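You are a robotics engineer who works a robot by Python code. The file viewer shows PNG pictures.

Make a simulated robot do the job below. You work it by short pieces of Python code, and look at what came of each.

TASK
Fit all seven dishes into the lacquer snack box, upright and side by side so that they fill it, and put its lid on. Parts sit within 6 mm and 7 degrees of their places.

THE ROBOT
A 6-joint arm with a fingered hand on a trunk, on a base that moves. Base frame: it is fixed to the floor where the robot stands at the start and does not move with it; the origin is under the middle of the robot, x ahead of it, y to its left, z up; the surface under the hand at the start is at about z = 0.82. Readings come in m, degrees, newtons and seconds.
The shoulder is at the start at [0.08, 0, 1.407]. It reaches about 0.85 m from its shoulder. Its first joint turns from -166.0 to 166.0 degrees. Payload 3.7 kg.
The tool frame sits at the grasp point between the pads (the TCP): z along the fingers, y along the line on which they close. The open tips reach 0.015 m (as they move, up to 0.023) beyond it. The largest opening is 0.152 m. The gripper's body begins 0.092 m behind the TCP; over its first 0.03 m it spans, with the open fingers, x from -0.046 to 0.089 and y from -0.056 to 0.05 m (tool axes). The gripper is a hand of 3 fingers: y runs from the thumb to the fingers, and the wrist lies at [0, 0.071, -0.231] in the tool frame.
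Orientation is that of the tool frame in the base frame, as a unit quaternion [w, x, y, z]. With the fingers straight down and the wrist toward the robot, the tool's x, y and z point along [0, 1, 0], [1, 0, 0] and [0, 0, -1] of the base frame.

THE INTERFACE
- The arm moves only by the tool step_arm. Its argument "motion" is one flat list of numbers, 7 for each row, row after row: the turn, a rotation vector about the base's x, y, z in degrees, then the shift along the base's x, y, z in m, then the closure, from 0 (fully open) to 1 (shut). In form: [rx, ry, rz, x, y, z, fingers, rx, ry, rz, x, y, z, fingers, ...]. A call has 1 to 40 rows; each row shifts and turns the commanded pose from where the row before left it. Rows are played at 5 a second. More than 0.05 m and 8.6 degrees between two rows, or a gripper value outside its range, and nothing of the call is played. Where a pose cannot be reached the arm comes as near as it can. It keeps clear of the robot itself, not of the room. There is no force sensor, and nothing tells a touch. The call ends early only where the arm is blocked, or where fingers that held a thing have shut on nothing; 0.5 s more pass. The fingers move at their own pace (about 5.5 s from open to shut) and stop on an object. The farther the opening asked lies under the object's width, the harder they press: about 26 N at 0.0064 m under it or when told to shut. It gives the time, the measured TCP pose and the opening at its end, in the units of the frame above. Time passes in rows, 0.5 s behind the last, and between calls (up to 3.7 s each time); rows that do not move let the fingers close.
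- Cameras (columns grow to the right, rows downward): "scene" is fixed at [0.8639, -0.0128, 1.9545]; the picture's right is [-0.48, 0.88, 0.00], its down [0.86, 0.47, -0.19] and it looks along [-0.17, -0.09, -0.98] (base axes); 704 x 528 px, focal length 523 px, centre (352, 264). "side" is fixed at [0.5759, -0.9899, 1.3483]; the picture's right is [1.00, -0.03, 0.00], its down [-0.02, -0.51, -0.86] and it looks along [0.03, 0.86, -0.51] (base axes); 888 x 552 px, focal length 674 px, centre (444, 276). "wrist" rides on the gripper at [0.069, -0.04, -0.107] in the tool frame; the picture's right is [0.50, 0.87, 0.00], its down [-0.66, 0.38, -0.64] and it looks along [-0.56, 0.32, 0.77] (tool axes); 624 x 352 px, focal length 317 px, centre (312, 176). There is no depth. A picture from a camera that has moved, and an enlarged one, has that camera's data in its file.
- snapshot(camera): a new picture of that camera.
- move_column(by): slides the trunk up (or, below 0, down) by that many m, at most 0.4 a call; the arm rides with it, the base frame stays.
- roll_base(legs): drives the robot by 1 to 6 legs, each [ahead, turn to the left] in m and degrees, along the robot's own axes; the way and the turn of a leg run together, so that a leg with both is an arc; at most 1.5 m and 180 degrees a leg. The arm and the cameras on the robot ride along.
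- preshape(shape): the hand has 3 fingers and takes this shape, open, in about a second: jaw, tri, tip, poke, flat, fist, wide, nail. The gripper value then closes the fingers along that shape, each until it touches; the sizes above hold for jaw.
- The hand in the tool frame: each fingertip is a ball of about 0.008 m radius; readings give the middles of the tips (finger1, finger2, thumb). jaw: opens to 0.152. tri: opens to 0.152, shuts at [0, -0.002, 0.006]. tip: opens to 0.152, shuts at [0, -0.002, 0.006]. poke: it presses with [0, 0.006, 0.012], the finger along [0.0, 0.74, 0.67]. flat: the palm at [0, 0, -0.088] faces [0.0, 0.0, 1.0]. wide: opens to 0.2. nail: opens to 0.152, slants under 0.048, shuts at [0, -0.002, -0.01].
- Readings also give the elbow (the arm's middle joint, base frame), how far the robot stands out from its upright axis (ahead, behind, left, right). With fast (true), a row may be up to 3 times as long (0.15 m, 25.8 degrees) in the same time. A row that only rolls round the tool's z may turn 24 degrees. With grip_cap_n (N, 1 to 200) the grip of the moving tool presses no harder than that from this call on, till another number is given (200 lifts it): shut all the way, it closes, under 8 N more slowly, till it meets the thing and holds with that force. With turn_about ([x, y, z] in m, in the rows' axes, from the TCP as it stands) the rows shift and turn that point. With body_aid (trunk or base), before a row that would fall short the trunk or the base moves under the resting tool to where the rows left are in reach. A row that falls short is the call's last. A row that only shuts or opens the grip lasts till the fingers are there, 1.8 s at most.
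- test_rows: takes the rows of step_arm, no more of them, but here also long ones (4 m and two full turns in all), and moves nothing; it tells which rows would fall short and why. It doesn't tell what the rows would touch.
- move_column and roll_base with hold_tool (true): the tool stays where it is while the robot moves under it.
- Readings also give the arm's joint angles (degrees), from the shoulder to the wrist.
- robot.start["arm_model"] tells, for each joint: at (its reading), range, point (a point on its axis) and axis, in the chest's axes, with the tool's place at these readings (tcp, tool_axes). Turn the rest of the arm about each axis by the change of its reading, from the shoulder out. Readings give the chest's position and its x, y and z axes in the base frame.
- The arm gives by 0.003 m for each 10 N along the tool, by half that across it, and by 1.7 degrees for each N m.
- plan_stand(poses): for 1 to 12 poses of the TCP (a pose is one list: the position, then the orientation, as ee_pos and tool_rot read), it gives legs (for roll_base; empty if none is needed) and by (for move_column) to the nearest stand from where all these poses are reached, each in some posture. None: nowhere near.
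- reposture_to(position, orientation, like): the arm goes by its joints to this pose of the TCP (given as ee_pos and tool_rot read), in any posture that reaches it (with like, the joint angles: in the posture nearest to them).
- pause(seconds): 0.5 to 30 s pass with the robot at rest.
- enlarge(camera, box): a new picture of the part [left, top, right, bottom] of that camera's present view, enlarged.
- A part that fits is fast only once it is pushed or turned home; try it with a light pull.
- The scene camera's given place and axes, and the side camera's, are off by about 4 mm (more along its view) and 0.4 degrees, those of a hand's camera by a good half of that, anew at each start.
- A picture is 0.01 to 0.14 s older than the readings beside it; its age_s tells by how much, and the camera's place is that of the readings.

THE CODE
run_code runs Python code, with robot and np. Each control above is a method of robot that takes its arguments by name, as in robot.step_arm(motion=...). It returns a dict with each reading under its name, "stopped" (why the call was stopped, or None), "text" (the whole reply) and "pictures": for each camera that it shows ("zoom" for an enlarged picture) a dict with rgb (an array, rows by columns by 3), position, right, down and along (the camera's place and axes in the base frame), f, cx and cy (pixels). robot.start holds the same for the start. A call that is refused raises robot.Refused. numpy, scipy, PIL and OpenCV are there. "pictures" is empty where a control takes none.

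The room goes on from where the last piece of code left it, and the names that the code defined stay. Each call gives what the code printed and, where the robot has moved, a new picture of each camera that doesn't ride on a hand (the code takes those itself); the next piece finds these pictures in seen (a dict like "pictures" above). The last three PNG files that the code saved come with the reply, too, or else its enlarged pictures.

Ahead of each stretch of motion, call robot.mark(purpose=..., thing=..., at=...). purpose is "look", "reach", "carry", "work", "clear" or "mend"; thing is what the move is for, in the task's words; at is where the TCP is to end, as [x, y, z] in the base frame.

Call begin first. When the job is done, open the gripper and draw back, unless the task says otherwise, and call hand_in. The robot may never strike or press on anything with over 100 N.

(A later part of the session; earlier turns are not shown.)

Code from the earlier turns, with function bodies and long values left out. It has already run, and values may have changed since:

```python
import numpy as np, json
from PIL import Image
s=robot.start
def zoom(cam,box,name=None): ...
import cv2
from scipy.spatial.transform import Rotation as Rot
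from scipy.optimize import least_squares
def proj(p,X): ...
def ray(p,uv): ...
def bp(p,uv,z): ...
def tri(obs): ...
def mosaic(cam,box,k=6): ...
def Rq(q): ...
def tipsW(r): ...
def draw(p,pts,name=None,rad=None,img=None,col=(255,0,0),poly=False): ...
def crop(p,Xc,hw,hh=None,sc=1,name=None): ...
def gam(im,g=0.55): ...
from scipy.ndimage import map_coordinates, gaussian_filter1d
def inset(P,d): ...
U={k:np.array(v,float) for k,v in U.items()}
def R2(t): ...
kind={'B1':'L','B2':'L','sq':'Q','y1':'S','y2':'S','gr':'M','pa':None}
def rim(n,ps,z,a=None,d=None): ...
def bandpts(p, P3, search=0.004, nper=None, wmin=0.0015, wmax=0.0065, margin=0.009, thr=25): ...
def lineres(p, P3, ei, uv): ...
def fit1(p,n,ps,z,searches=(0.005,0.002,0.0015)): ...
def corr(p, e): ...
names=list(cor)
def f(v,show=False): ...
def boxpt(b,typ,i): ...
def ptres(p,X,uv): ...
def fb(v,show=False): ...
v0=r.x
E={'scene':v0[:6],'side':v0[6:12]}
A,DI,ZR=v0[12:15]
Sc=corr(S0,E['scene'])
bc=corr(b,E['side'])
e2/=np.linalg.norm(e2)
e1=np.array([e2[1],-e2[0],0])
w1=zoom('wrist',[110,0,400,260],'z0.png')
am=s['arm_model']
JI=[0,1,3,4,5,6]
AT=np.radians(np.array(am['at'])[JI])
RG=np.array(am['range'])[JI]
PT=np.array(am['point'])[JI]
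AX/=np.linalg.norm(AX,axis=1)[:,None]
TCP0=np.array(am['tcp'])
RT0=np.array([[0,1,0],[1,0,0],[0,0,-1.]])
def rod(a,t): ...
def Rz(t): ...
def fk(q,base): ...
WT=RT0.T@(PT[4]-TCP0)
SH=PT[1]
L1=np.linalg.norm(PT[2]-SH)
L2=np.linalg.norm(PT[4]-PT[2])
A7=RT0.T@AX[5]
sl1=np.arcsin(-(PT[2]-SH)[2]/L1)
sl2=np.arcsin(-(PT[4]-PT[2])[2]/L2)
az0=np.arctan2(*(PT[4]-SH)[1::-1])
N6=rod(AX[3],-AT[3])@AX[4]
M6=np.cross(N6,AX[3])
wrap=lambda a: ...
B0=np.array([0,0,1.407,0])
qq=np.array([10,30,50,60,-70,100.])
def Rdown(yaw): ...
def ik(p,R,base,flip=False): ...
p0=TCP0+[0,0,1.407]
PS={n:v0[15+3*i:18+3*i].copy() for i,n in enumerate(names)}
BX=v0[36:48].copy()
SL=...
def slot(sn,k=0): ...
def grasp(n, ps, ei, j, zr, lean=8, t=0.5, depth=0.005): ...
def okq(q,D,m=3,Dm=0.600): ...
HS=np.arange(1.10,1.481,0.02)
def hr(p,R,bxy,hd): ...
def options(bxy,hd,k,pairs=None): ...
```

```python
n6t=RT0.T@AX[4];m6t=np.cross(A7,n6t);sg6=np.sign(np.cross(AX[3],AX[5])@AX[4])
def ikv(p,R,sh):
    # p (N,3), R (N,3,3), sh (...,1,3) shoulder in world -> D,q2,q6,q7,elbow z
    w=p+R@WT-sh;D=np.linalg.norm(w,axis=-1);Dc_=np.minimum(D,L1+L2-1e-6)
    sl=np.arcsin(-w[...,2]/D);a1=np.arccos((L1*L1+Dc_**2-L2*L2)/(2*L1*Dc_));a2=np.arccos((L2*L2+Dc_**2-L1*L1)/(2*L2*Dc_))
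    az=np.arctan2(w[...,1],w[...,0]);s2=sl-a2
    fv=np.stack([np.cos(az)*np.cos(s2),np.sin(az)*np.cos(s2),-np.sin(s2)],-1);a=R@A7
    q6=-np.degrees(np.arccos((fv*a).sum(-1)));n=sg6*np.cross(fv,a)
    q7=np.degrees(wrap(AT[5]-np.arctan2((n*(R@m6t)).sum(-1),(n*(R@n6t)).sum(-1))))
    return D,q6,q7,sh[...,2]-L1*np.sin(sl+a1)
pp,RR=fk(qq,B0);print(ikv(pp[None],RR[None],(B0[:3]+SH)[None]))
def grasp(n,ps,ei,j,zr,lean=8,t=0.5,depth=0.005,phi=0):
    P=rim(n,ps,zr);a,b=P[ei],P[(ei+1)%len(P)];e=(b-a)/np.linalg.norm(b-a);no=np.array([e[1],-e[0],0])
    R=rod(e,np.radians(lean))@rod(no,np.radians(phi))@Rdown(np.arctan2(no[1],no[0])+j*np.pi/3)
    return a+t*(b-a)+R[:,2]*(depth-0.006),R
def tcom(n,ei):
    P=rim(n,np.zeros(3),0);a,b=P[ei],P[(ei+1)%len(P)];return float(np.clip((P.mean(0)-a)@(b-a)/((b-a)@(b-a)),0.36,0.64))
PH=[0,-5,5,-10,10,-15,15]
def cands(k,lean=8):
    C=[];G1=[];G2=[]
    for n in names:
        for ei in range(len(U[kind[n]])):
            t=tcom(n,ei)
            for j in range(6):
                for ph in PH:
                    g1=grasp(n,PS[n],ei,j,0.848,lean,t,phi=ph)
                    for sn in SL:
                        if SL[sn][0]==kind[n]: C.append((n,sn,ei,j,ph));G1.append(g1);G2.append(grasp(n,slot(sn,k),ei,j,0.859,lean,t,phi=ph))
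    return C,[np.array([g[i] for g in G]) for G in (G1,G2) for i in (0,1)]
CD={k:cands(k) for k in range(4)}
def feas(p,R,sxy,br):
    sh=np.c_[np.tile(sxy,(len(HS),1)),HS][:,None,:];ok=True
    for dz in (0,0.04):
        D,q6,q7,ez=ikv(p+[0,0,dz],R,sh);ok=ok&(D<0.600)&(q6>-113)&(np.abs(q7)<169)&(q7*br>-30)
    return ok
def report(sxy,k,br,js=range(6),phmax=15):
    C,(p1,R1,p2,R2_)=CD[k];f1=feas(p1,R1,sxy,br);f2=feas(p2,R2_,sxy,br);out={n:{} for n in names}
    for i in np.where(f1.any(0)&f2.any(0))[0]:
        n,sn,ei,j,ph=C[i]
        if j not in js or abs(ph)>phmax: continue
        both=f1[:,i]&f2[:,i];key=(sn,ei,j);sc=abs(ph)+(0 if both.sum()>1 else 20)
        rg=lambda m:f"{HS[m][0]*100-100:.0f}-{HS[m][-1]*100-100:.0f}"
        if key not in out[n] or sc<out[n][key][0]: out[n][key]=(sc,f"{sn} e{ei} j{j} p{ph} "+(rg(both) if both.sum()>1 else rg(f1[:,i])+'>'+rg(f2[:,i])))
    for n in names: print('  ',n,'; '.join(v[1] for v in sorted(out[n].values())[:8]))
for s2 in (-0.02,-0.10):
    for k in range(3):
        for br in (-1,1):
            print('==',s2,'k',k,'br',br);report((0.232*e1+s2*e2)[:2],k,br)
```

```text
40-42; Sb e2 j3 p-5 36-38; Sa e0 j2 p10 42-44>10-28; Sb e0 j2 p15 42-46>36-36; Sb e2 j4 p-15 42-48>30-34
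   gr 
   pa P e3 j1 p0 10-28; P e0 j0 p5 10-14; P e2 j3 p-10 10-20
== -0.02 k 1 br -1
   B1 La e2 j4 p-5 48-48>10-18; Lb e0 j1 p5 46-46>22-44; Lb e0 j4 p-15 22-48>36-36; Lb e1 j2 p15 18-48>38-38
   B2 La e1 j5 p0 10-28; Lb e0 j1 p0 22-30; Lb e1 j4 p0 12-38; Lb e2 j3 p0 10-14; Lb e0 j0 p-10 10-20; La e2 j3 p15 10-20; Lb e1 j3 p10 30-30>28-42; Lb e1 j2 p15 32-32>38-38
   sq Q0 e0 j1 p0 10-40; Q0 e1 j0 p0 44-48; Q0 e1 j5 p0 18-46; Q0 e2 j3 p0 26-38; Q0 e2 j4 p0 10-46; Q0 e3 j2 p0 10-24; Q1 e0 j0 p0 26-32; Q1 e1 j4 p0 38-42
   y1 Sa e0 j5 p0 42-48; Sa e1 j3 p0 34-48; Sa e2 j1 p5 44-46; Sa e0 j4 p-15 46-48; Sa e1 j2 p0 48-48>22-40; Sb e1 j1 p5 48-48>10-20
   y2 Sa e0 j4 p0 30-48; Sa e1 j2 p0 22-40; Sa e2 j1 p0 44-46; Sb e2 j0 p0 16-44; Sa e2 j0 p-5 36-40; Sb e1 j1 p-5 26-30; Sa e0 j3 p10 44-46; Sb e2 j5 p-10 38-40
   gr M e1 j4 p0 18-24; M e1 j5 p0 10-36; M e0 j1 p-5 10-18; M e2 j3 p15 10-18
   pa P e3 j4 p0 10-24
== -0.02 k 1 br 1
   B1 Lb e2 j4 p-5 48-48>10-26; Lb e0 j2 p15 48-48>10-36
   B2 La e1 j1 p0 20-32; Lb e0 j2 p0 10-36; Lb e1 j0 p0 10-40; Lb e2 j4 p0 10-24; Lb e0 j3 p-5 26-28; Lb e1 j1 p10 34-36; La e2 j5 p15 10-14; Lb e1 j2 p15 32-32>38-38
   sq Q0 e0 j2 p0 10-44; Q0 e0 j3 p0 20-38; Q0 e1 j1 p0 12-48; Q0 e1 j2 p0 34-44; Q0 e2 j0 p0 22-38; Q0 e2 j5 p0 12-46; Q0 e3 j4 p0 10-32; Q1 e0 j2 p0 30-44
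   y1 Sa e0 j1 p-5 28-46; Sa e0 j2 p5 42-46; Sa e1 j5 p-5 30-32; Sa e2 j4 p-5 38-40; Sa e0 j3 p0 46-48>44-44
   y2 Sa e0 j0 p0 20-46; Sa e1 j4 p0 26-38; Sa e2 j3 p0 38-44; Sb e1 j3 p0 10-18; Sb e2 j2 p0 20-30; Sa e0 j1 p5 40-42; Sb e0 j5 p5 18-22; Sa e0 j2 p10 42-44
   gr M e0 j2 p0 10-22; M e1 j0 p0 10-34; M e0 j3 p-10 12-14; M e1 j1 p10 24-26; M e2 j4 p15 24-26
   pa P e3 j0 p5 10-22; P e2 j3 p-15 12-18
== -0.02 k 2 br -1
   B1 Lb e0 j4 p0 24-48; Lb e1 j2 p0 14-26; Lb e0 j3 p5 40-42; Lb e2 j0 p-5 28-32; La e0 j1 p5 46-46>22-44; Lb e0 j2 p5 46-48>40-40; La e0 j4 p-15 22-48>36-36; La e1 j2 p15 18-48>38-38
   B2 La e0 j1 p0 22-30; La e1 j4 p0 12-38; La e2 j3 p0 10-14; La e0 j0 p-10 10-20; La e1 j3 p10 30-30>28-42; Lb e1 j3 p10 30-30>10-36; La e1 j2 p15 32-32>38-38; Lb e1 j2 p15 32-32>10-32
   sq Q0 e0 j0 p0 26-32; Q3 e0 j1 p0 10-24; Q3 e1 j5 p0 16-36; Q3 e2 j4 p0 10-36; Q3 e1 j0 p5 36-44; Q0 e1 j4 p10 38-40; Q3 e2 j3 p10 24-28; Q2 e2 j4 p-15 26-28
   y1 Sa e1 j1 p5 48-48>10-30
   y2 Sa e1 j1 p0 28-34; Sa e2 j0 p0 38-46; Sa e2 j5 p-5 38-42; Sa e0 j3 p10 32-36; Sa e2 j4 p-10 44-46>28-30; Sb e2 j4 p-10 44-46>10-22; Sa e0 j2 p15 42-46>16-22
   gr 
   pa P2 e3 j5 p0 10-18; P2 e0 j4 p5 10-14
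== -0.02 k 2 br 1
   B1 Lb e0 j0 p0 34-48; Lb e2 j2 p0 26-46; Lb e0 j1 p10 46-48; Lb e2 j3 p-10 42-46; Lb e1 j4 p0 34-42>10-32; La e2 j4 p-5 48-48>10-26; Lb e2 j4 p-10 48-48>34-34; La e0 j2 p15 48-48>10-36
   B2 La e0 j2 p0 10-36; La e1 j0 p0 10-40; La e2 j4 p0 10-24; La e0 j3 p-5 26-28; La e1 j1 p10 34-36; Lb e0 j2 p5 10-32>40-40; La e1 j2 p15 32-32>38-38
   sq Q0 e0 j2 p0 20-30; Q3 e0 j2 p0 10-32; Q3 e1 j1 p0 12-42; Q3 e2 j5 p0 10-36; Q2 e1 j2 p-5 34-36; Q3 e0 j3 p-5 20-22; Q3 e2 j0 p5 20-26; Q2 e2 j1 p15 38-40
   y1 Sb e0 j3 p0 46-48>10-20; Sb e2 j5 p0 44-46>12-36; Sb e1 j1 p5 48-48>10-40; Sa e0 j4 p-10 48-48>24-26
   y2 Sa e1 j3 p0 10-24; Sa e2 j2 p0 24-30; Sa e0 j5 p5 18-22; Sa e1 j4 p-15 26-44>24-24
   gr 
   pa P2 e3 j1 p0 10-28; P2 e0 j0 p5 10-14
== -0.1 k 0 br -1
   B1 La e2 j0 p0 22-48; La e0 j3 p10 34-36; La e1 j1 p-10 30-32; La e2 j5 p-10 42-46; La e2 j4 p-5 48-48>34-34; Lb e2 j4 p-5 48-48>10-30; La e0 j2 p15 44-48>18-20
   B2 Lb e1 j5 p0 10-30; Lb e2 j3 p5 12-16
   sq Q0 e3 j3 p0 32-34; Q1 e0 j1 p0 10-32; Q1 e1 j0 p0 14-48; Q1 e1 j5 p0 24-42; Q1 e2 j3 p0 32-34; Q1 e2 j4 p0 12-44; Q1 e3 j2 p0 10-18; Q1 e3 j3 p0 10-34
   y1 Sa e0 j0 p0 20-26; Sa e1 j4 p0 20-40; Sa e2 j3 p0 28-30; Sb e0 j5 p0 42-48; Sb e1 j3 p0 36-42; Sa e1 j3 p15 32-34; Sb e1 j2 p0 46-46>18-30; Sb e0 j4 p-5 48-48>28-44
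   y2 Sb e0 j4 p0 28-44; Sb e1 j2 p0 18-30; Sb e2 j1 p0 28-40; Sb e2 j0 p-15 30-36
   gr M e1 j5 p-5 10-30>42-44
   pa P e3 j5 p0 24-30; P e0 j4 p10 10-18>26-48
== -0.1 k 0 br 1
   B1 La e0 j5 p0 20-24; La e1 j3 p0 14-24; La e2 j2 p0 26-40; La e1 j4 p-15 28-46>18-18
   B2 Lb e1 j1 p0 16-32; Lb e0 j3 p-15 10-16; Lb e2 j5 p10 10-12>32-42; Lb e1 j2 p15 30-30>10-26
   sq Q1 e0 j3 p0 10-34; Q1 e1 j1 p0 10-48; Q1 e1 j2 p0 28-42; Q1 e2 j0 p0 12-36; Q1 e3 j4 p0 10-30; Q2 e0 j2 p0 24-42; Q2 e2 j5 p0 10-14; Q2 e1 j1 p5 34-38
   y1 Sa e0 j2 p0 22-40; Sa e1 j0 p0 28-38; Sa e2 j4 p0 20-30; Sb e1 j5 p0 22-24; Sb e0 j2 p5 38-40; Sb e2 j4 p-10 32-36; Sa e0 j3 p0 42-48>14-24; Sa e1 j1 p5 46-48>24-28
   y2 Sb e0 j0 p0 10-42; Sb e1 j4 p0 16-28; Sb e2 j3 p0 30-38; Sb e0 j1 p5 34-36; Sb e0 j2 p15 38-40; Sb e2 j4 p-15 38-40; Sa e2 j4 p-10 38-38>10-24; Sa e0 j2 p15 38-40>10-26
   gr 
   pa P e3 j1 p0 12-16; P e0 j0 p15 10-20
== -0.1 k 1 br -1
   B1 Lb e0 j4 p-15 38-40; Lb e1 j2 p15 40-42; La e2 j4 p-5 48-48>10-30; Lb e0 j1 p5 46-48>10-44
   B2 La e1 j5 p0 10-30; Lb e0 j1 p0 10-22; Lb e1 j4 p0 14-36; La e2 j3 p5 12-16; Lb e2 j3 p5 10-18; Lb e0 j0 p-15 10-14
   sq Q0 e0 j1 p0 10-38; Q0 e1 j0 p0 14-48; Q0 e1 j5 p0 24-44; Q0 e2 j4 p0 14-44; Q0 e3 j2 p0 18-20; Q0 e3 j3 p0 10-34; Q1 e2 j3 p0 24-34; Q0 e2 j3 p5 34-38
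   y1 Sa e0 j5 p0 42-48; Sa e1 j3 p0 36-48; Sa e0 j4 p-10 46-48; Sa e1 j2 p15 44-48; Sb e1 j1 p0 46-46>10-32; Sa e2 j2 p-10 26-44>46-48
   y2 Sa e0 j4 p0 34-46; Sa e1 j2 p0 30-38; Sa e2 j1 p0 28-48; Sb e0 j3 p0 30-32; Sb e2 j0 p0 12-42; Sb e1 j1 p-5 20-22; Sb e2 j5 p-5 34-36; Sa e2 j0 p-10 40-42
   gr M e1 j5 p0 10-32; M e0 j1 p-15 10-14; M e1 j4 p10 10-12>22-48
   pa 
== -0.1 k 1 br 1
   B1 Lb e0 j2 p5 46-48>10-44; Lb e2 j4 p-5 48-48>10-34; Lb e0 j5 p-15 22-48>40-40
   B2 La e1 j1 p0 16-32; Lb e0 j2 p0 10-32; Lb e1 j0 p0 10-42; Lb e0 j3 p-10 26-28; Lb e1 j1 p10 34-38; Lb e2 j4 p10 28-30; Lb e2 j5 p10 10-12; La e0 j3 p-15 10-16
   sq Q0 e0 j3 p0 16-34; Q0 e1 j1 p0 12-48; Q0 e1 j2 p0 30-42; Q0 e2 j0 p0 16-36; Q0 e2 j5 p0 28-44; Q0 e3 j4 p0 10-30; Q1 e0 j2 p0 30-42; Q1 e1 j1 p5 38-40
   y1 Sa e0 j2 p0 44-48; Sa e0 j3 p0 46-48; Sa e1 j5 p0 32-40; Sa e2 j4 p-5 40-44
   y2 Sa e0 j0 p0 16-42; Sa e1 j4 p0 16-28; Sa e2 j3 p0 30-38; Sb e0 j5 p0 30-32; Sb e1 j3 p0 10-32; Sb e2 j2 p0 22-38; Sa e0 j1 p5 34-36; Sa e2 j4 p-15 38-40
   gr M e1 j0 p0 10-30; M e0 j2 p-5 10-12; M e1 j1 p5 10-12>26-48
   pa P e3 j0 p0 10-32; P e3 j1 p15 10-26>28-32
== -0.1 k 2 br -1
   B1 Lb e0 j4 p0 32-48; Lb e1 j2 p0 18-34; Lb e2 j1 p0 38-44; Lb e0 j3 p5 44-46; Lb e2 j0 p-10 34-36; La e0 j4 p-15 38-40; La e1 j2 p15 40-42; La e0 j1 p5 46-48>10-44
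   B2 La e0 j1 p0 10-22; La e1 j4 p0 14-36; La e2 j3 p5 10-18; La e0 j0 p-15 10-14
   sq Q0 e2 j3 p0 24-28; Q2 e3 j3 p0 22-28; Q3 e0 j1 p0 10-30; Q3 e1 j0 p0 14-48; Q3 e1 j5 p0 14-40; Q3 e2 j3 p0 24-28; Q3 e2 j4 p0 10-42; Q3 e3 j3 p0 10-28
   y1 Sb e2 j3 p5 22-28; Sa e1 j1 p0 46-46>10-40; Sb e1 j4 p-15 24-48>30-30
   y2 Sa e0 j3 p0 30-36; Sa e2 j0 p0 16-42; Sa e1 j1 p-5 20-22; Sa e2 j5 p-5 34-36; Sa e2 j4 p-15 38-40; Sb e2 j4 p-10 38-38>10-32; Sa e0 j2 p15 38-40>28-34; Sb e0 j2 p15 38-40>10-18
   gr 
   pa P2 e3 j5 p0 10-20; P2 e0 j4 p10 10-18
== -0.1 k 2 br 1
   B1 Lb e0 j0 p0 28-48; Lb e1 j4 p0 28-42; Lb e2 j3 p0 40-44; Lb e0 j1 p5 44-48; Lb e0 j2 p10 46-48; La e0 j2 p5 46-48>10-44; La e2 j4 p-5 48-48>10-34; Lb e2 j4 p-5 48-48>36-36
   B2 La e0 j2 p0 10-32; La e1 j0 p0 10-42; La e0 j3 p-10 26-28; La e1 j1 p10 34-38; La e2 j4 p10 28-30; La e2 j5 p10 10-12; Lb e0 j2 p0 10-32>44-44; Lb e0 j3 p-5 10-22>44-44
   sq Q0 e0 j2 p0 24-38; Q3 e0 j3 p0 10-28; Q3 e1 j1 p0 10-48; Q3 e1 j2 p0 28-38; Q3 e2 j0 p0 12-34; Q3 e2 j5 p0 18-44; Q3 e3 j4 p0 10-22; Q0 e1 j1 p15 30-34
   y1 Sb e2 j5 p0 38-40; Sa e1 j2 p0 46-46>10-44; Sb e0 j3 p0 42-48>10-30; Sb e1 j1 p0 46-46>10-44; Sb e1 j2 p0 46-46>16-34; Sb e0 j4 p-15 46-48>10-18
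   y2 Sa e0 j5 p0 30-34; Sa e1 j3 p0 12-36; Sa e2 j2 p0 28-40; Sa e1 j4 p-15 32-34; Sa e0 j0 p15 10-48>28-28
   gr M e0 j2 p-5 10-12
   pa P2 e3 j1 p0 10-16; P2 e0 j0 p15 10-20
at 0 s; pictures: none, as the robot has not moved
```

```python
def edgepts(p,a,b,search=0.002,margin=0.008,step=0.003):
    I=p['rgb'];L=np.linalg.norm(b-a);out=[]
    for t in np.arange(margin,L-margin,step)/L:
        X=a+t*(b-a);ppm=p['f']/((X-p['position'])@p['along']);u=proj(p,X)[0];e=proj(p,X+(b-a)*0.01)[0]-u;e/=np.linalg.norm(e);nn=np.array([-e[1],e[0]])
        ss=np.arange(-search*ppm-3,search*ppm+3,0.25)
        pr=np.array([np.mean([map_coordinates(I[...,c],[u[1]-.5+ss*nn[1]+k*e[1],u[0]-.5+ss*nn[0]+k*e[0]],order=1,output=float) for k in (-2,0,2)],0) for c in range(3)])
        g=np.linalg.norm(gaussian_filter1d(pr,3,order=1,axis=1),axis=0);j=12+np.argmax(g[12:-12]);out.append((u+ss[j]*nn,g[j]*4))
    return np.array([o[0] for o in out]),np.array([o[1] for o in out])
ob=[]
for n in ['sq','y1','y2','gr','pa']:
    P=rim(n,PS[n],0.824,A,0.009)
    for i in range(len(P)):
        uv,g=edgepts(Sc,P[i],P[(i+1)%len(P)],0.0012);ob.append((Sc,n,np.full(len(uv),i),uv))
rr=least_squares(lambda w:np.concatenate([lineres(p,rim(n,PS[n],w[1],A,w[0]),ei,uv) for p,n,ei,uv in ob])*1e3,[0.009,0.824],loss='cauchy',f_scale=.2);print('floor',rr.x,np.median(abs(rr.fun)))
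im=bc['rgb']
for n in ['sq','y1','y2']:
    im=draw(bc,rim(n,PS[n],0.8205,A,0.0055),img=im,poly=True)
    im=draw(bc,rim(n,PS[n],ZR,A,0.0009),img=im,poly=True,col=(0,0,255))
    im=draw(bc,rim(n,PS[n],rr.x[1],A,rr.x[0]),img=im,poly=True,col=(0,255,0))
Image.fromarray(im).save('z0.png')
def margin(p,R,sxy,h):
    sh=np.c_[np.tile(sxy,(len(h),1)),h][:,None,:];m=1e9
    for dz in (0,0.04):
        D,q6,q7,ez=ikv((p+[0,0,dz])[None],R[None],sh)
        m=np.minimum(m,np.minimum.reduce([(0.605-D)*500,q6+115,np.where(q7>30,-99,q7+172)]))
    return m[:,0]
CH=[('B2','Lb',1,5),('B2','Lb',2,3),('B1','La',2,0),('B1','La',0,3),('sq','Q1',1,0),('y2','Sb',0,4),('y2','Sb',1,2),('y2','Sb',2,0),('pa','P',3,5),('pa','P',0,4),('y1','Sa',0,0),('y1','Sa',1,4),('gr','M',1,5),('gr','M',0,1)]
HF=np.arange(1.10,1.475,0.01)
for s2 in (-0.03,-0.05,-0.07,-0.09):
    sxy=(0.230*e1+s2*e2)[:2];print('==',s2)
    for n,sn,ei,j in CH:
        o=[]
        for ph in (-10,-5,0,5,10):
            m1=margin(*grasp(n,PS[n],ei,j,0.848,9,tcom(n,ei),0.01,ph),sxy,HF);m2=margin(*grasp(n,slot(sn),ei,j,0.859,9,tcom(n,ei),0.01,ph),sxy,HF)
            rg=lambda m:f"{HF[m>2][0]*100-100:.0f}-{HF[m>2][-1]*100-100:.0f}"
            if m1.max()>2 and m2.max()>2:o.append(f"p{ph}:{rg(m1)}>{rg(m2)}")
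        print(' ',n,sn,ei,j,' '.join(o))
```

```text
floor [0.00898916 0.82621726] 0.08031097689021702
== -0.03
  B2 Lb 1 5 p-10:10-43>10-34 p-5:10-44>10-32 p0:10-45>10-28 p5:10-46>10-25 p10:10-46>10-20
  B2 Lb 2 3 
  B1 La 2 0 p-10:17-47>10-46 p-5:18-47>10-46 p0:19-47>10-45 p5:20-47>14-45 p10:21-47>16-44
  B1 La 0 3 p5:31-47>10-18 p10:29-47>10-25
  sq Q1 1 0 p0:35-47>10-47 p5:31-47>10-47 p10:29-47>10-46
  y2 Sb 0 4 p-10:16-47>21-40 p-5:15-47>21-41 p0:13-47>20-42 p5:11-47>19-42 p10:10-47>17-42
  y2 Sb 1 2 p-10:10-45>10-14 p-5:10-45>10-19 p0:10-45>10-23 p5:10-44>10-26 p10:11-43>10-28
  y2 Sb 2 0 p-10:11-47>23-29 p-5:12-47>23-25
  pa P 3 5 p-10:10-36>18-47 p-5:10-36>17-47 p0:10-37>16-47 p5:10-37>15-46 p10:10-37>14-44
  pa P 0 4 p0:10-19>21-46 p5:10-25>19-47 p10:10-29>17-47
  y1 Sa 0 0 p-10:17-47>10-35 p-5:18-47>10-31 p0:18-47>10-26 p5:19-47>10-18
  y1 Sa 1 4 p-10:23-47>10-31 p-5:21-47>10-35 p0:20-47>10-38 p5:18-47>10-40 p10:16-47>10-41
  gr M 1 5 p-10:10-33>38-45 p-5:10-35>39-43 p0:10-36>39-39
  gr M 0 1 
== -0.05
  B2 Lb 1 5 p-10:10-43>10-35 p-5:10-44>10-33 p0:10-45>10-29 p5:10-46>10-26 p10:10-46>10-21
  B2 Lb 2 3 p10:10-25>10-17
  B1 La 2 0 p-10:17-47>10-47 p-5:18-47>10-47 p0:19-47>10-46 p5:21-47>11-46 p10:22-47>14-44
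  B1 La 0 3 p0:33-47>10-13 p5:32-47>10-23 p10:30-47>10-29
  sq Q1 1 0 p-10:10-15>10-47 p-5:28-47>10-47 p0:26-47>10-47 p5:25-47>10-47 p10:25-47>10-47
  y2 Sb 0 4 p-10:15-47>23-41 p-5:14-47>23-42 p0:12-47>22-43 p5:10-47>21-43 p10:10-47>20-43
  y2 Sb 1 2 p-10:10-43>10-18 p-5:10-43>10-22 p0:10-43>10-25 p5:10-42>10-28 p10:10-41>11-30
  y2 Sb 2 0 p-10:10-47>26-30 p-5:11-47>25-26
  pa P 3 5 p-10:10-34>19-47 p-5:10-35>19-47 p0:10-35>18-47 p5:10-35>18-47 p10:10-35>17-45
  pa P 0 4 p0:10-13>23-47 p5:10-22>21-47 p10:10-27>20-47
  y1 Sa 0 0 p-10:16-47>10-35 p-5:17-47>10-31 p0:18-47>10-26 p5:19-47>10-19
  y1 Sa 1 4 p-10:23-47>10-32 p-5:21-47>10-36 p0:19-47>10-38 p5:18-47>10-40 p10:16-47>10-42
  gr M 1 5 p-10:10-32>39-46 p-5:10-34>40-43
  gr M 0 1 
== -0.07
  B2 Lb 1 5 p-10:10-42>10-36 p-5:10-44>10-33 p0:10-45>10-30 p5:10-45>10-26 p10:10-45>10-21
  B2 Lb 2 3 p10:10-25>10-21
  B1 La 2 0 p-10:17-47>10-47 p-5:19-47>10-47 p0:20-47>10-47 p5:21-47>10-46 p10:23-47>12-45
  B1 La 0 3 p0:34-47>10-20 p5:32-47>10-27 p10:31-47>10-31
  sq Q1 1 0 p-10:10-44>10-47 p-5:12-47>10-47 p0:19-47>10-47 p5:21-47>10-47 p10:22-47>10-47
  y2 Sb 0 4 p-10:14-45>25-42 p-5:12-47>24-43 p0:11-47>24-44 p5:10-47>23-44 p10:10-47>22-43
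  y2 Sb 1 2 p-10:10-41>10-21 p-5:10-41>10-24 p0:10-41>12-28 p5:10-40>13-30 p10:10-39>14-32
  y2 Sb 2 0 p-10:10-47>27-31 p-5:10-47>27-27
  pa P 3 5 p-10:10-32>21-47 p-5:10-33>21-47 p0:10-33>20-47 p5:10-33>20-47 p10:10-33>19-45
  pa P 0 4 p5:10-18>23-47 p10:10-24>22-47
  y1 Sa 0 0 p-10:16-47>10-35 p-5:17-47>10-31 p0:18-47>10-26 p5:19-47>10-19
  y1 Sa 1 4 p-10:22-47>10-33 p-5:21-47>10-36 p0:19-47>10-39 p5:17-47>10-41 p10:15-47>10-42
  gr M 1 5 p-10:10-30>40-46 p-5:10-32>41-43
  gr M 0 1 
== -0.09
  B2 Lb 1 5 p-10:10-42>10-37 p-5:10-43>10-34 p0:10-44>10-31 p5:10-45>10-27 p10:10-45>10-22
  B2 Lb 2 3 p5:10-16>10-14 p10:10-24>13-24
  B1 La 2 0 p-10:18-47>10-47 p-5:19-47>10-47 p0:21-47>10-47 p5:22-47>10-47 p10:24-47>10-46
  B1 La 0 3 p-5:35-47>10-14 p0:34-47>10-24 p5:33-47>10-30 p10:32-47>10-34
  sq Q1 1 0 p-10:10-47>10-47 p-5:10-47>10-47 p0:14-47>10-47 p5:17-47>10-47 p10:19-47>10-47
  y2 Sb 0 4 p-10:12-44>26-43 p-5:11-46>26-44 p0:10-47>25-44 p5:10-47>25-44 p10:10-47>24-44
  y2 Sb 1 2 p-10:10-39>12-23 p-5:10-39>14-26 p0:10-39>15-29 p5:10-38>16-32 p10:10-37>17-34
  y2 Sb 2 0 p-10:10-47>29-32
  pa P 3 5 p-10:10-30>22-47 p-5:10-30>22-47 p0:10-31>22-47 p5:10-31>22-47 p10:10-30>22-46
  pa P 0 4 p5:10-10>25-47 p10:10-20>24-47
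  y1 Sa 0 0 p-10:16-47>10-35 p-5:17-47>10-31 p0:18-47>10-26 p5:19-47>10-18
  y1 Sa 1 4 p-10:22-47>10-34 p-5:20-47>10-37 p0:19-47>10-39 p5:17-47>10-41 p10:15-47>10-42
  gr M 1 5 p-10:10-29>41-46 p-5:10-31>41-43
  gr M 0 1
at 0 s; pictures: z0.png
```

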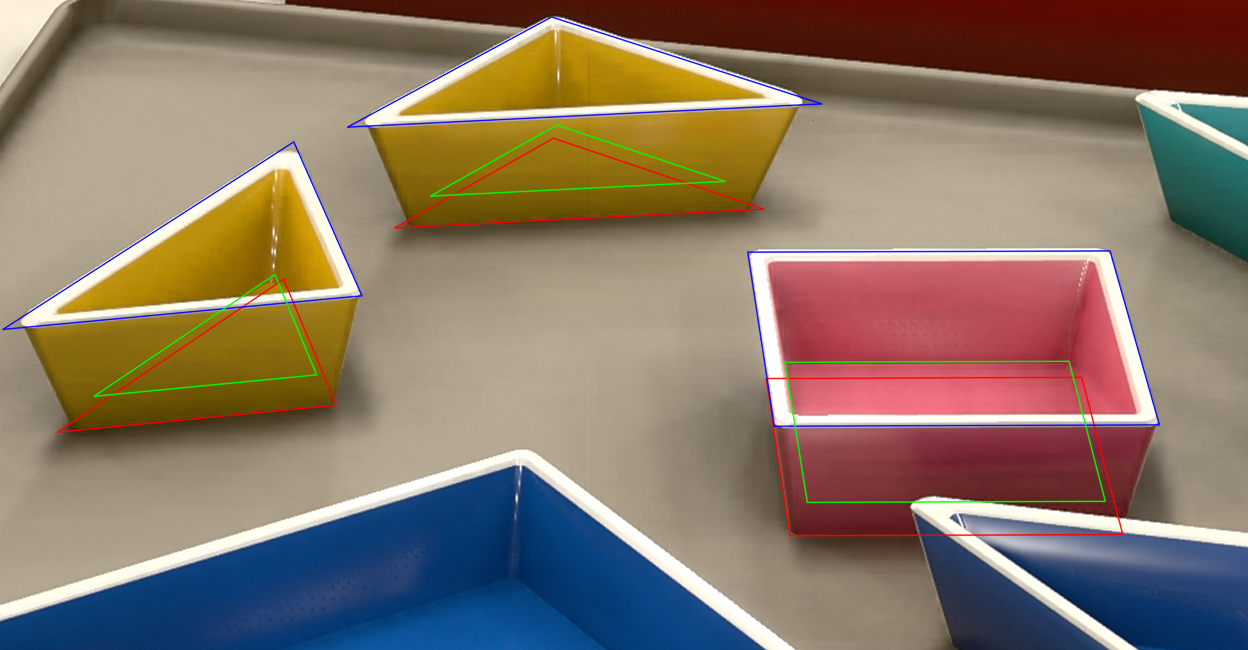

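```python
LEAN=9.5
def grasp(n,ps,ei,j,zr,lean=LEAN,t=None,depth=0.010,phi=0,tipz=0.007):
    t=tcom(n,ei) if t is None else t
    P=rim(n,ps,zr);a,b=P[ei],P[(ei+1)%len(P)];e=(b-a)/np.linalg.norm(b-a);no=np.array([e[1],-e[0],0])
    Lm=rod(e,np.radians(lean));R=Lm@rod(no,np.radians(phi))@Rdown(np.arctan2(no[1],no[0])+j*np.pi/3)
    c=a+t*(b-a)+Lm@[0,0,-depth]+Lm@no*0.0033*(1 if j%2==0 else -1)
    return c-R[:,2]*tipz,R
def split(R,near):
    z=R[:,2];ax=np.cross([0,0,-1.],z);sn=np.linalg.norm(ax);tv=ax/sn*np.arctan2(sn,-z[2]) if sn>1e-9 else np.zeros(3)
    y=Rot.from_rotvec(-tv).apply(R[:,1]);return np.r_[tv[:2],near+wrap(np.arctan2(y[1],y[0])-near)]
def join(v): return Rot.from_rotvec([v[0],v[1],0]).as_matrix()@Rdown(v[2])
class St: pass
st=St();st.p=np.array([0.344,-0.405,0.9225]);st.R=RT0.copy();st.c=0.0;st.B=B0.copy();LOG=[]
def plan(wps,sm=3,wmax=8.0):
    # wps: (p,R,closure,step per row)
    V=[np.r_[st.p,split(st.R,np.radians(110)),st.c]];T=[0]
    for p,R,c,v in wps:
        x=np.r_[p,split(R,np.radians(110)),V[-1][6] if c is None else c];d=x-V[-1]
        T.append(T[-1]+max(np.linalg.norm(d[:3])/v,np.degrees(np.linalg.norm(d[3:6]))/wmax,abs(d[6])/0.036,0.3));V.append(x)
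    V=np.array(V);N=int(np.ceil(T[-1]+sm-0.5));ts=np.arange(1,N+1)*(T[-1]+sm)/N
    X=np.array([[np.interp(t-np.linspace(0,sm,31),T,V[:,k]).mean() for k in range(7)] for t in ts])
    rows=[];p,R=st.p,st.R;Q=[]
    for x in X:
        Rn=join(x[3:6]);rows.append(np.r_[np.degrees(Rot.from_matrix(Rn@R.T).as_rotvec()),x[:3]-p,np.clip(x[6],0,1)]);p,R=x[:3],Rn
        q,D=ik(p,R,st.B);Q.append(np.r_[q if q is not None else np.full(6,np.nan),D])
    Q=np.array(Q);ok=bool(np.all(Q[:,6]<0.604) and np.all(Q[:,:6]>RG[:,0]) and np.all(Q[:,:6]<RG[:,1]) and (len(Q)<2 or np.abs(np.diff(Q[:,:6],axis=0)).max()<40))
    return dict(rows=np.array(rows),X=X,Q=Q,ok=ok)
def note(r):
    st.r=r;ax=np.array(r['chest axes']);st.B=np.r_[r['chest position'],np.radians(r['robot x, y, heading'][2])]
    dp=np.array(r['ee_pos'])-st.p;dr=np.degrees(Rot.from_matrix(Rq(r['tool_rot'])@st.R.T).as_rotvec())
    LOG.append(dict(p=st.p.copy(),R=st.R.copy(),r={k:v for k,v in r.items() if k!='pictures'}))
    print('t',r['clock'],'stopped',r['stopped'],'pos',r['ee_pos'],'err mm',(dp*1e3).round(1),'deg',dr.round(2),'gap',r['finger_gap'],'q',r['joint angles'],'B',st.B.round(4))
def run(pl):
    print('rows',len(pl['rows']),'q min',np.nanmin(pl['Q'],0).round(2),'max',np.nanmax(pl['Q'],0).round(3))
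    assert pl['ok'],'not reachable'
    rows=pl['rows']
    for i in range(0,len(rows),40):
        r=robot.step_arm(motion=[float(x) for x in rows[i:i+40].ravel()]);x=pl['X'][min(i+40,len(rows))-1]
        st.p,st.R,st.c=x[:3].copy(),join(x[3:6]),float(np.clip(x[6],0,1));note(r)
        assert r['stopped'] is None,r['text']
    return r
pg,Rg=grasp('B2',PS['B2'],1,5,ZR+0.0006);print(pg,np.degrees(split(Rg,2)))
pm=np.array([0.585,-0.235,0.975]);Rm=Rdown(np.radians(120))
pl=plan([(pm,Rm,0.70,0.03)]);print(pl['ok']);print(pl['Q'].round(2))
for B in [np.array([0,0,1.407,np.radians(-29)]),np.array([.137,-.077,1.407,np.radians(-29)]),np.array([.137,-.077,1.25,np.radians(-29)])]: print(ik(pm,Rm,B),ik(pm,Rdown(np.radians(135)),B),ik(pg+[0,0,.06],Rg,B))
print(robot.test_rows(motion=pl['rows'].ravel().tolist())['text'])
```

```text
[ 0.75898058 -0.18831216  0.84628682] [  4.70680638  -8.25202846 149.6996461 ]
True
[[  50.03   44.09   46.41  -33.29 -114.18  -58.64    0.58]
 [  48.9    43.32   48.24  -34.29 -113.9   -61.19    0.58]
 [  47.07   42.19   50.98  -35.78 -113.24  -65.28    0.58]
 [  44.93   41.01   53.9   -37.31 -112.17  -70.      0.57]
 [  42.84   39.98   56.49  -38.57 -110.83  -74.58    0.57]
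 [  40.8    39.1    58.8   -39.57 -109.27  -79.02    0.56]
 [  38.82   38.33   60.86  -40.29 -107.52  -83.35    0.56]
 [  36.92   37.68   62.7   -40.75 -105.61  -87.59    0.55]
 [  35.08   37.13   64.33  -40.95 -103.56  -91.75    0.55]
 [  33.33   36.69   65.77  -40.9  -101.4   -95.85    0.55]
 [  31.66   36.34   67.01  -40.59  -99.13  -99.92    0.54]
 [  30.08   36.1    68.06  -40.03  -96.79 -103.98    0.54]
 [  28.59   35.96   68.93  -39.22  -94.38 -108.04    0.54]
 [  27.19   35.93   69.59  -38.16  -91.92 -112.13    0.54]
 [  25.89   36.     70.06  -36.84  -89.42 -116.27    0.54]
 [  24.68   36.19   70.32  -35.28  -86.9  -120.48    0.54]
 [  23.57   36.49   70.36  -33.47  -84.38 -124.78    0.54]
 [  22.54   36.91   70.16  -31.4   -81.86 -129.19    0.54]
 [  21.6    37.47   69.71  -29.08  -79.37 -133.72    0.54]
 [  20.88   38.05   69.11  -26.94  -77.31 -137.64    0.54]
 [  20.47   38.45   68.65  -25.55  -76.07 -140.08    0.54]
 [  20.33   38.6    68.47  -25.05  -75.64 -140.96    0.54]]
(array([ -13.25804062,   38.08866602,   69.45427492,  -27.28417979,  -77.99072819, -137.13168546]), np.float64(0.5374028428487351)) (array([ -11.51756341,   35.99945774,   73.42612072,  -18.0219726 ,  -73.57180282, -152.9829724 ]), np.float64(0.5274084222690376)) (None, np.float64(0.6706924134279036))
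(array([ -19.35978907,   13.44323472,  111.77744931,  -29.84262428,  -96.130804  , -140.74448848]), np.float64(0.40161549244449)) (array([ -17.04305123,   11.61020265,  114.46217879,  -20.50623624,  -90.8923846 , -153.84221547]), np.float64(0.3910588770247036)) (array([ -22.07033945,   29.29036472,   68.6092265 ,  -12.96217008,  -54.20416628, -150.20488606]), np.float64(0.539448697374359))
(array([ -19.35978907,   32.08943384,  124.4270491 ,  -35.98081485, -122.63385344, -158.61840302]), np.float64(0.35024706104609954)) (array([ -17.04305123,   30.97487104,  127.28938605,  -24.06651678, -120.80555082, -166.39032961]), np.float64(0.33809029163793247)) (array([ -22.07033945,   36.69497409,   90.54843068,  -10.56367299,  -82.96384718, -156.56249081]), np.float64(0.4774698098188468))
every row is in reach
fingertips at the last pose, as now bent (base frame): [[0.5, -0.235, 0.97], [0.626, -0.162, 0.97], [0.626, -0.308, 0.97]]
at 0 s; pictures: scene, side
```

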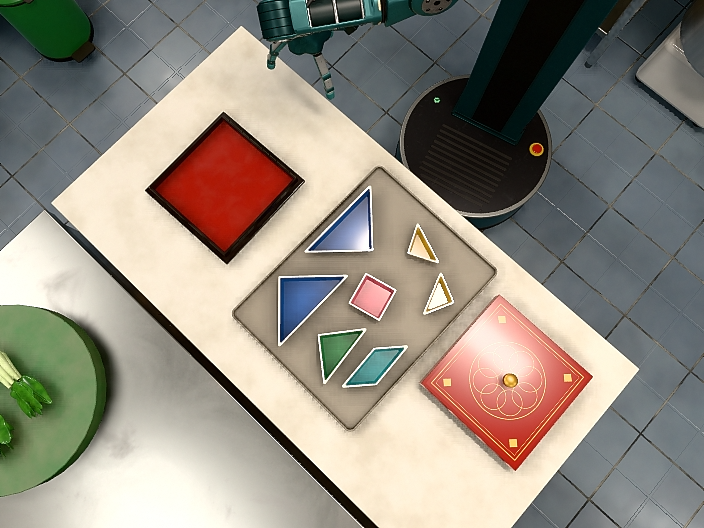

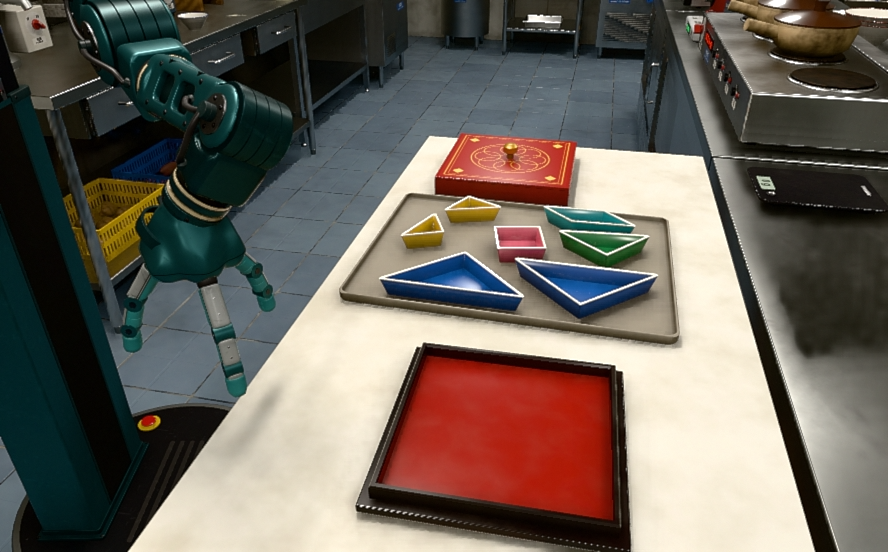

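```python
pm=np.array([0.638,-0.22,0.938]);Rm=Rdown(np.radians(132))
for B in [B0,np.array([0,0,1.407,np.radians(-29)]),np.array([.137,-.077,1.407,np.radians(-29)]),np.array([.137,-.077,1.255,np.radians(-29)])]: print(ik(pm,Rm,B))
WV=[]
def wshot(tag):
    r=robot.snapshot(camera='wrist');w=r['pictures']['wrist']
    k=3;W,H=624,352;out=np.zeros((H*k,W*k,3),np.uint8)
    P={a:w[a] for a in ('position','right','down','along')};P.update(f=w['f']*k,cx=w['cx']*k,cy=w['cy']*k)
    for y in (0,114,228):
        for x in (0,202,404):
            p=zoom('wrist',[x,y,x+220,y+124]);sc=P['f']/p['f']
            M=np.array([[sc,0,P['cx']-sc*p['cx']+0.5*sc-0.5],[0,sc,P['cy']-sc*p['cy']+0.5*sc-0.5]])
            ww=cv2.warpAffine(p['rgb'],M,(W*k,H*k));m=cv2.erode(cv2.warpAffine(np.full(p['rgb'].shape[:2],255,np.uint8),M,(W*k,H*k)),np.ones((3,3),np.uint8))==255;out[m]=ww[m]
    P['rgb']=out;P.update(tag=tag,cp=st.p.copy(),cR=st.R.copy(),ep=np.array(st.r['ee_pos']),eR=Rq(st.r['tool_rot']),tips=np.array(st.r['fingertips']));WV.append(P);return P
robot.mark(purpose='reach',thing='large blue dish',at=pg.tolist())
r=run(plan([(pm,Rm,0.76,0.03)]));print(r['fingertips'])
w=wshot('pm0');Image.fromarray(w['rgb']).resize((1248,704)).save('z0.png')
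r=robot.roll_base(legs=[[0,-29.2],[0.156,0]],hold_tool=True);note(r);print(r['text'])
```

```text
(array([  18.17835498,   47.60165507,   42.55978464,  -22.59036737,  -56.25632698, -143.2770616 ]), np.float64(0.5880011482848686))
(array([ -15.0961645 ,   47.20365508,   43.37573013,  -25.02161906,  -58.36243247, -138.82910494]), np.float64(0.5869205693883047))
(array([ -21.29724918,   17.22537741,   97.37955779,  -24.76411202,  -82.71571057, -143.64163306]), np.float64(0.45463109948749353))
(array([ -21.29724918,   30.51173135,  113.05991501,  -26.06554895, -108.983399  , -156.02853516]), np.float64(0.39659732301316303))
rows 24 q min [  18.18   38.71   42.56  -40.31 -114.07 -143.28    0.56] max [ 50.016  47.602  58.499 -22.59  -56.256 -58.52    0.588]
t 5.5 stopped None pos [0.6396, -0.2192, 0.9369] err mm [ 1.6  0.8 -1.1] deg [-0.02 -0.26  0.09] gap 0.036 q [18.0, 47.6, 0.0, 42.7, -22.6, -56.2, -143.2] B [ 0.0003 -0.001   1.4074 -0.0035]
[[0.0208, 0.0123, 0.0051], [-0.0214, 0.0119, 0.0054], [0.0004, -0.0249, 0.0056]]
t 13.7 stopped None pos [0.6414, -0.2215, 0.9364] err mm [ 3.4 -1.5 -1.6] deg [-0.07 -0.15  0.09] gap 0.0355 q [-22.0, 17.5, 0.0, 96.8, -24.9, -82.5, -143.4] B [ 0.1389 -0.0778  1.4065 -0.5131]
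clock: 13.7
ee_pos: [0.6414, -0.2215, 0.9364]
tool_rot: [0.001, -0.359, 0.933, -0.001]
finger_gap: 0.0355
shape: jaw
fingertips: [[0.0221, 0.0132, 0.0067], [-0.0222, 0.0127, 0.0055], [-0.0001, -0.0253, 0.0061]]
joint angles: [-22.0, 17.5, 0.0, 96.8, -24.9, -82.5, -143.4]
elbow: [0.3451, -0.1343, 1.0938]
trunk travel left (down, up): [-0.767, 0.073]
robot x, y, heading: [0.1389, -0.078, -29.4]
stands out: [0.578, 0.268, 0.304, 0.304]
chest position: [0.1389, -0.0778, 1.4065]
chest axes: [[0.8705, -0.4921, -0.0001], [0.4921, 0.8705, -0.0001], [0.0002, 0.0, 1.0]]
at 14 s; pictures: scene, side, z0.png
```

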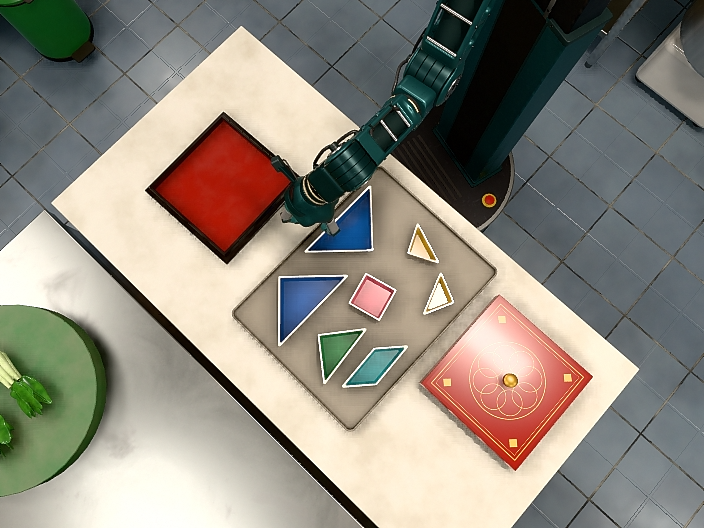

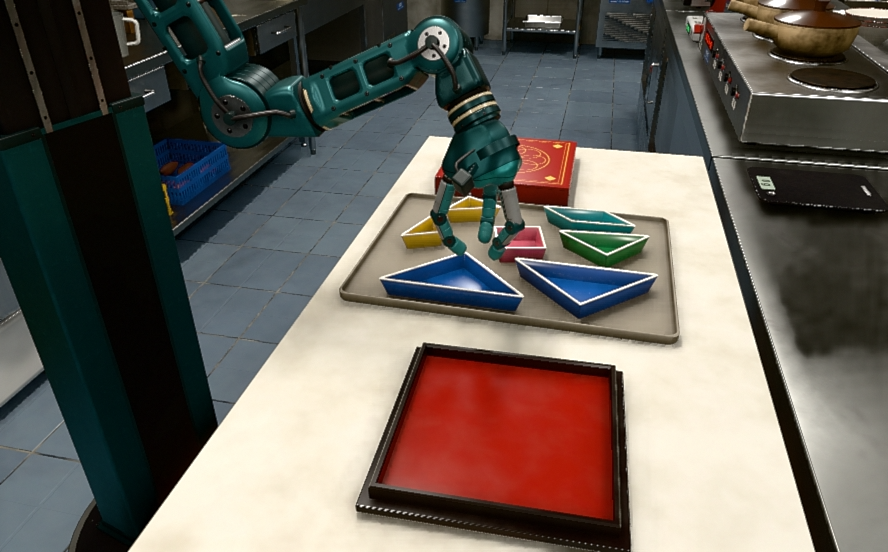

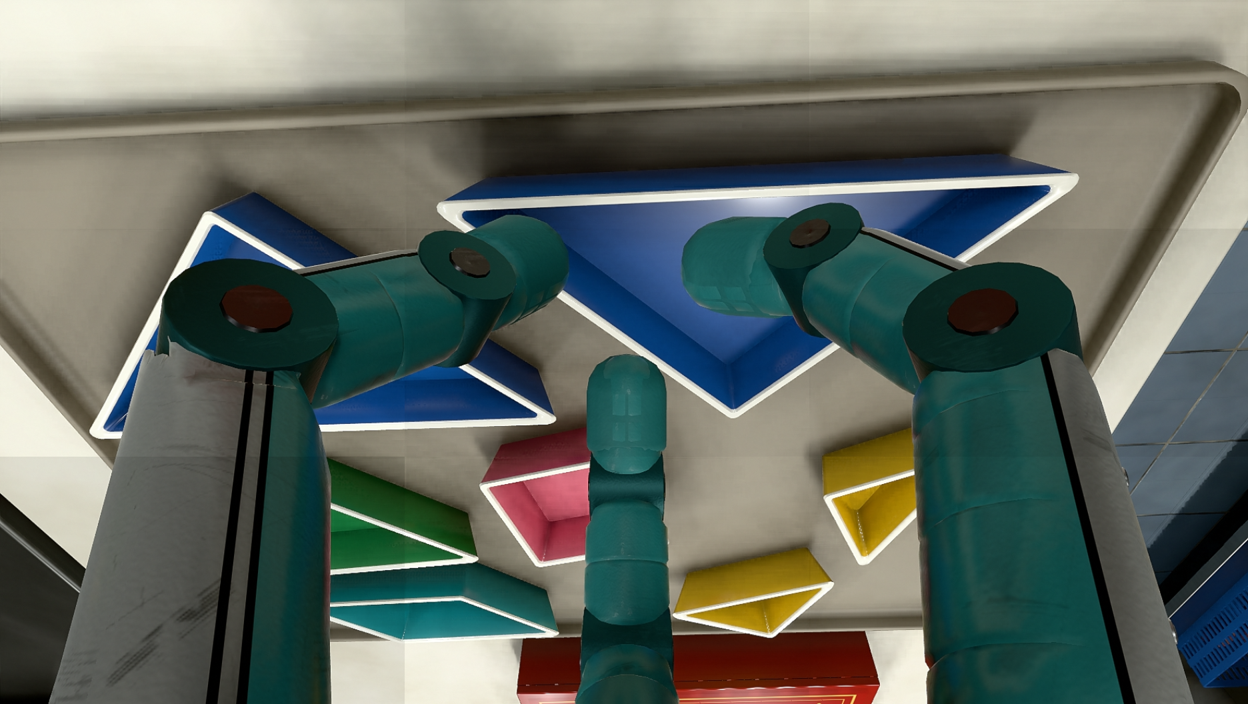

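```python
def fkr(r):
    ax=np.array(r['chest axes']);return fk(np.array(r['joint angles'])[JI],np.r_[r['chest position'],np.arctan2(ax[1,0],ax[0,0])])
print(fkr(s)[0],fkr(LOG[0]['r'])[0],fkr(r)[0])
w=wshot('pm1')
r=robot.move_column(by=-0.15,hold_tool=True);note(r);print(fkr(r)[0],r['fingertips'])
w=wshot('pm2')
def zat(cam,X,k=6,name=None):
    base=robot.start['pictures'][cam];H,W=base['rgb'].shape[:2];u=proj(corr(base,E[cam]),X)[0];w,h=int(W/k),int(H/k)
    x=int(np.clip(u[0]-w/2,0,W-w));y=int(np.clip(u[1]-h/2,0,H-h))
    return zoom(cam,[x,y,x+w,y+h],name)
hd=zat('side',st.p+[0,0,0.02]);draw(corr(hd,E['side']),tipsW(r),'z0.png',0.008)
im=draw(w,tipsW(r),None,0.008)
for n in names: im=draw(w,rim(n,PS[n],ZR),img=im,poly=True)
Image.fromarray(im).save('z1.png')
```

```text
[ 0.3439715  -0.40531166  0.92312432] [ 0.63987329 -0.21956185  0.93930256] [0.52028173 0.27943597 0.93687206]
t 16.6 stopped None pos [0.6407, -0.2214, 0.9388] err mm [ 2.7 -1.4  0.8] deg [-0.07 -0.15  0.09] gap 0.0355 q [-22.0, 30.4, 0.0, 112.5, -26.1, -108.4, -155.6] B [ 0.1377 -0.0784  1.2579 -0.5131]
[0.51895315 0.27879027 0.93842259] [[0.0221, 0.0132, 0.0067], [-0.0222, 0.0127, 0.0055], [-0.0001, -0.0253, 0.0061]]
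at 17 s; pictures: scene, side, z0.png, z1.png
```

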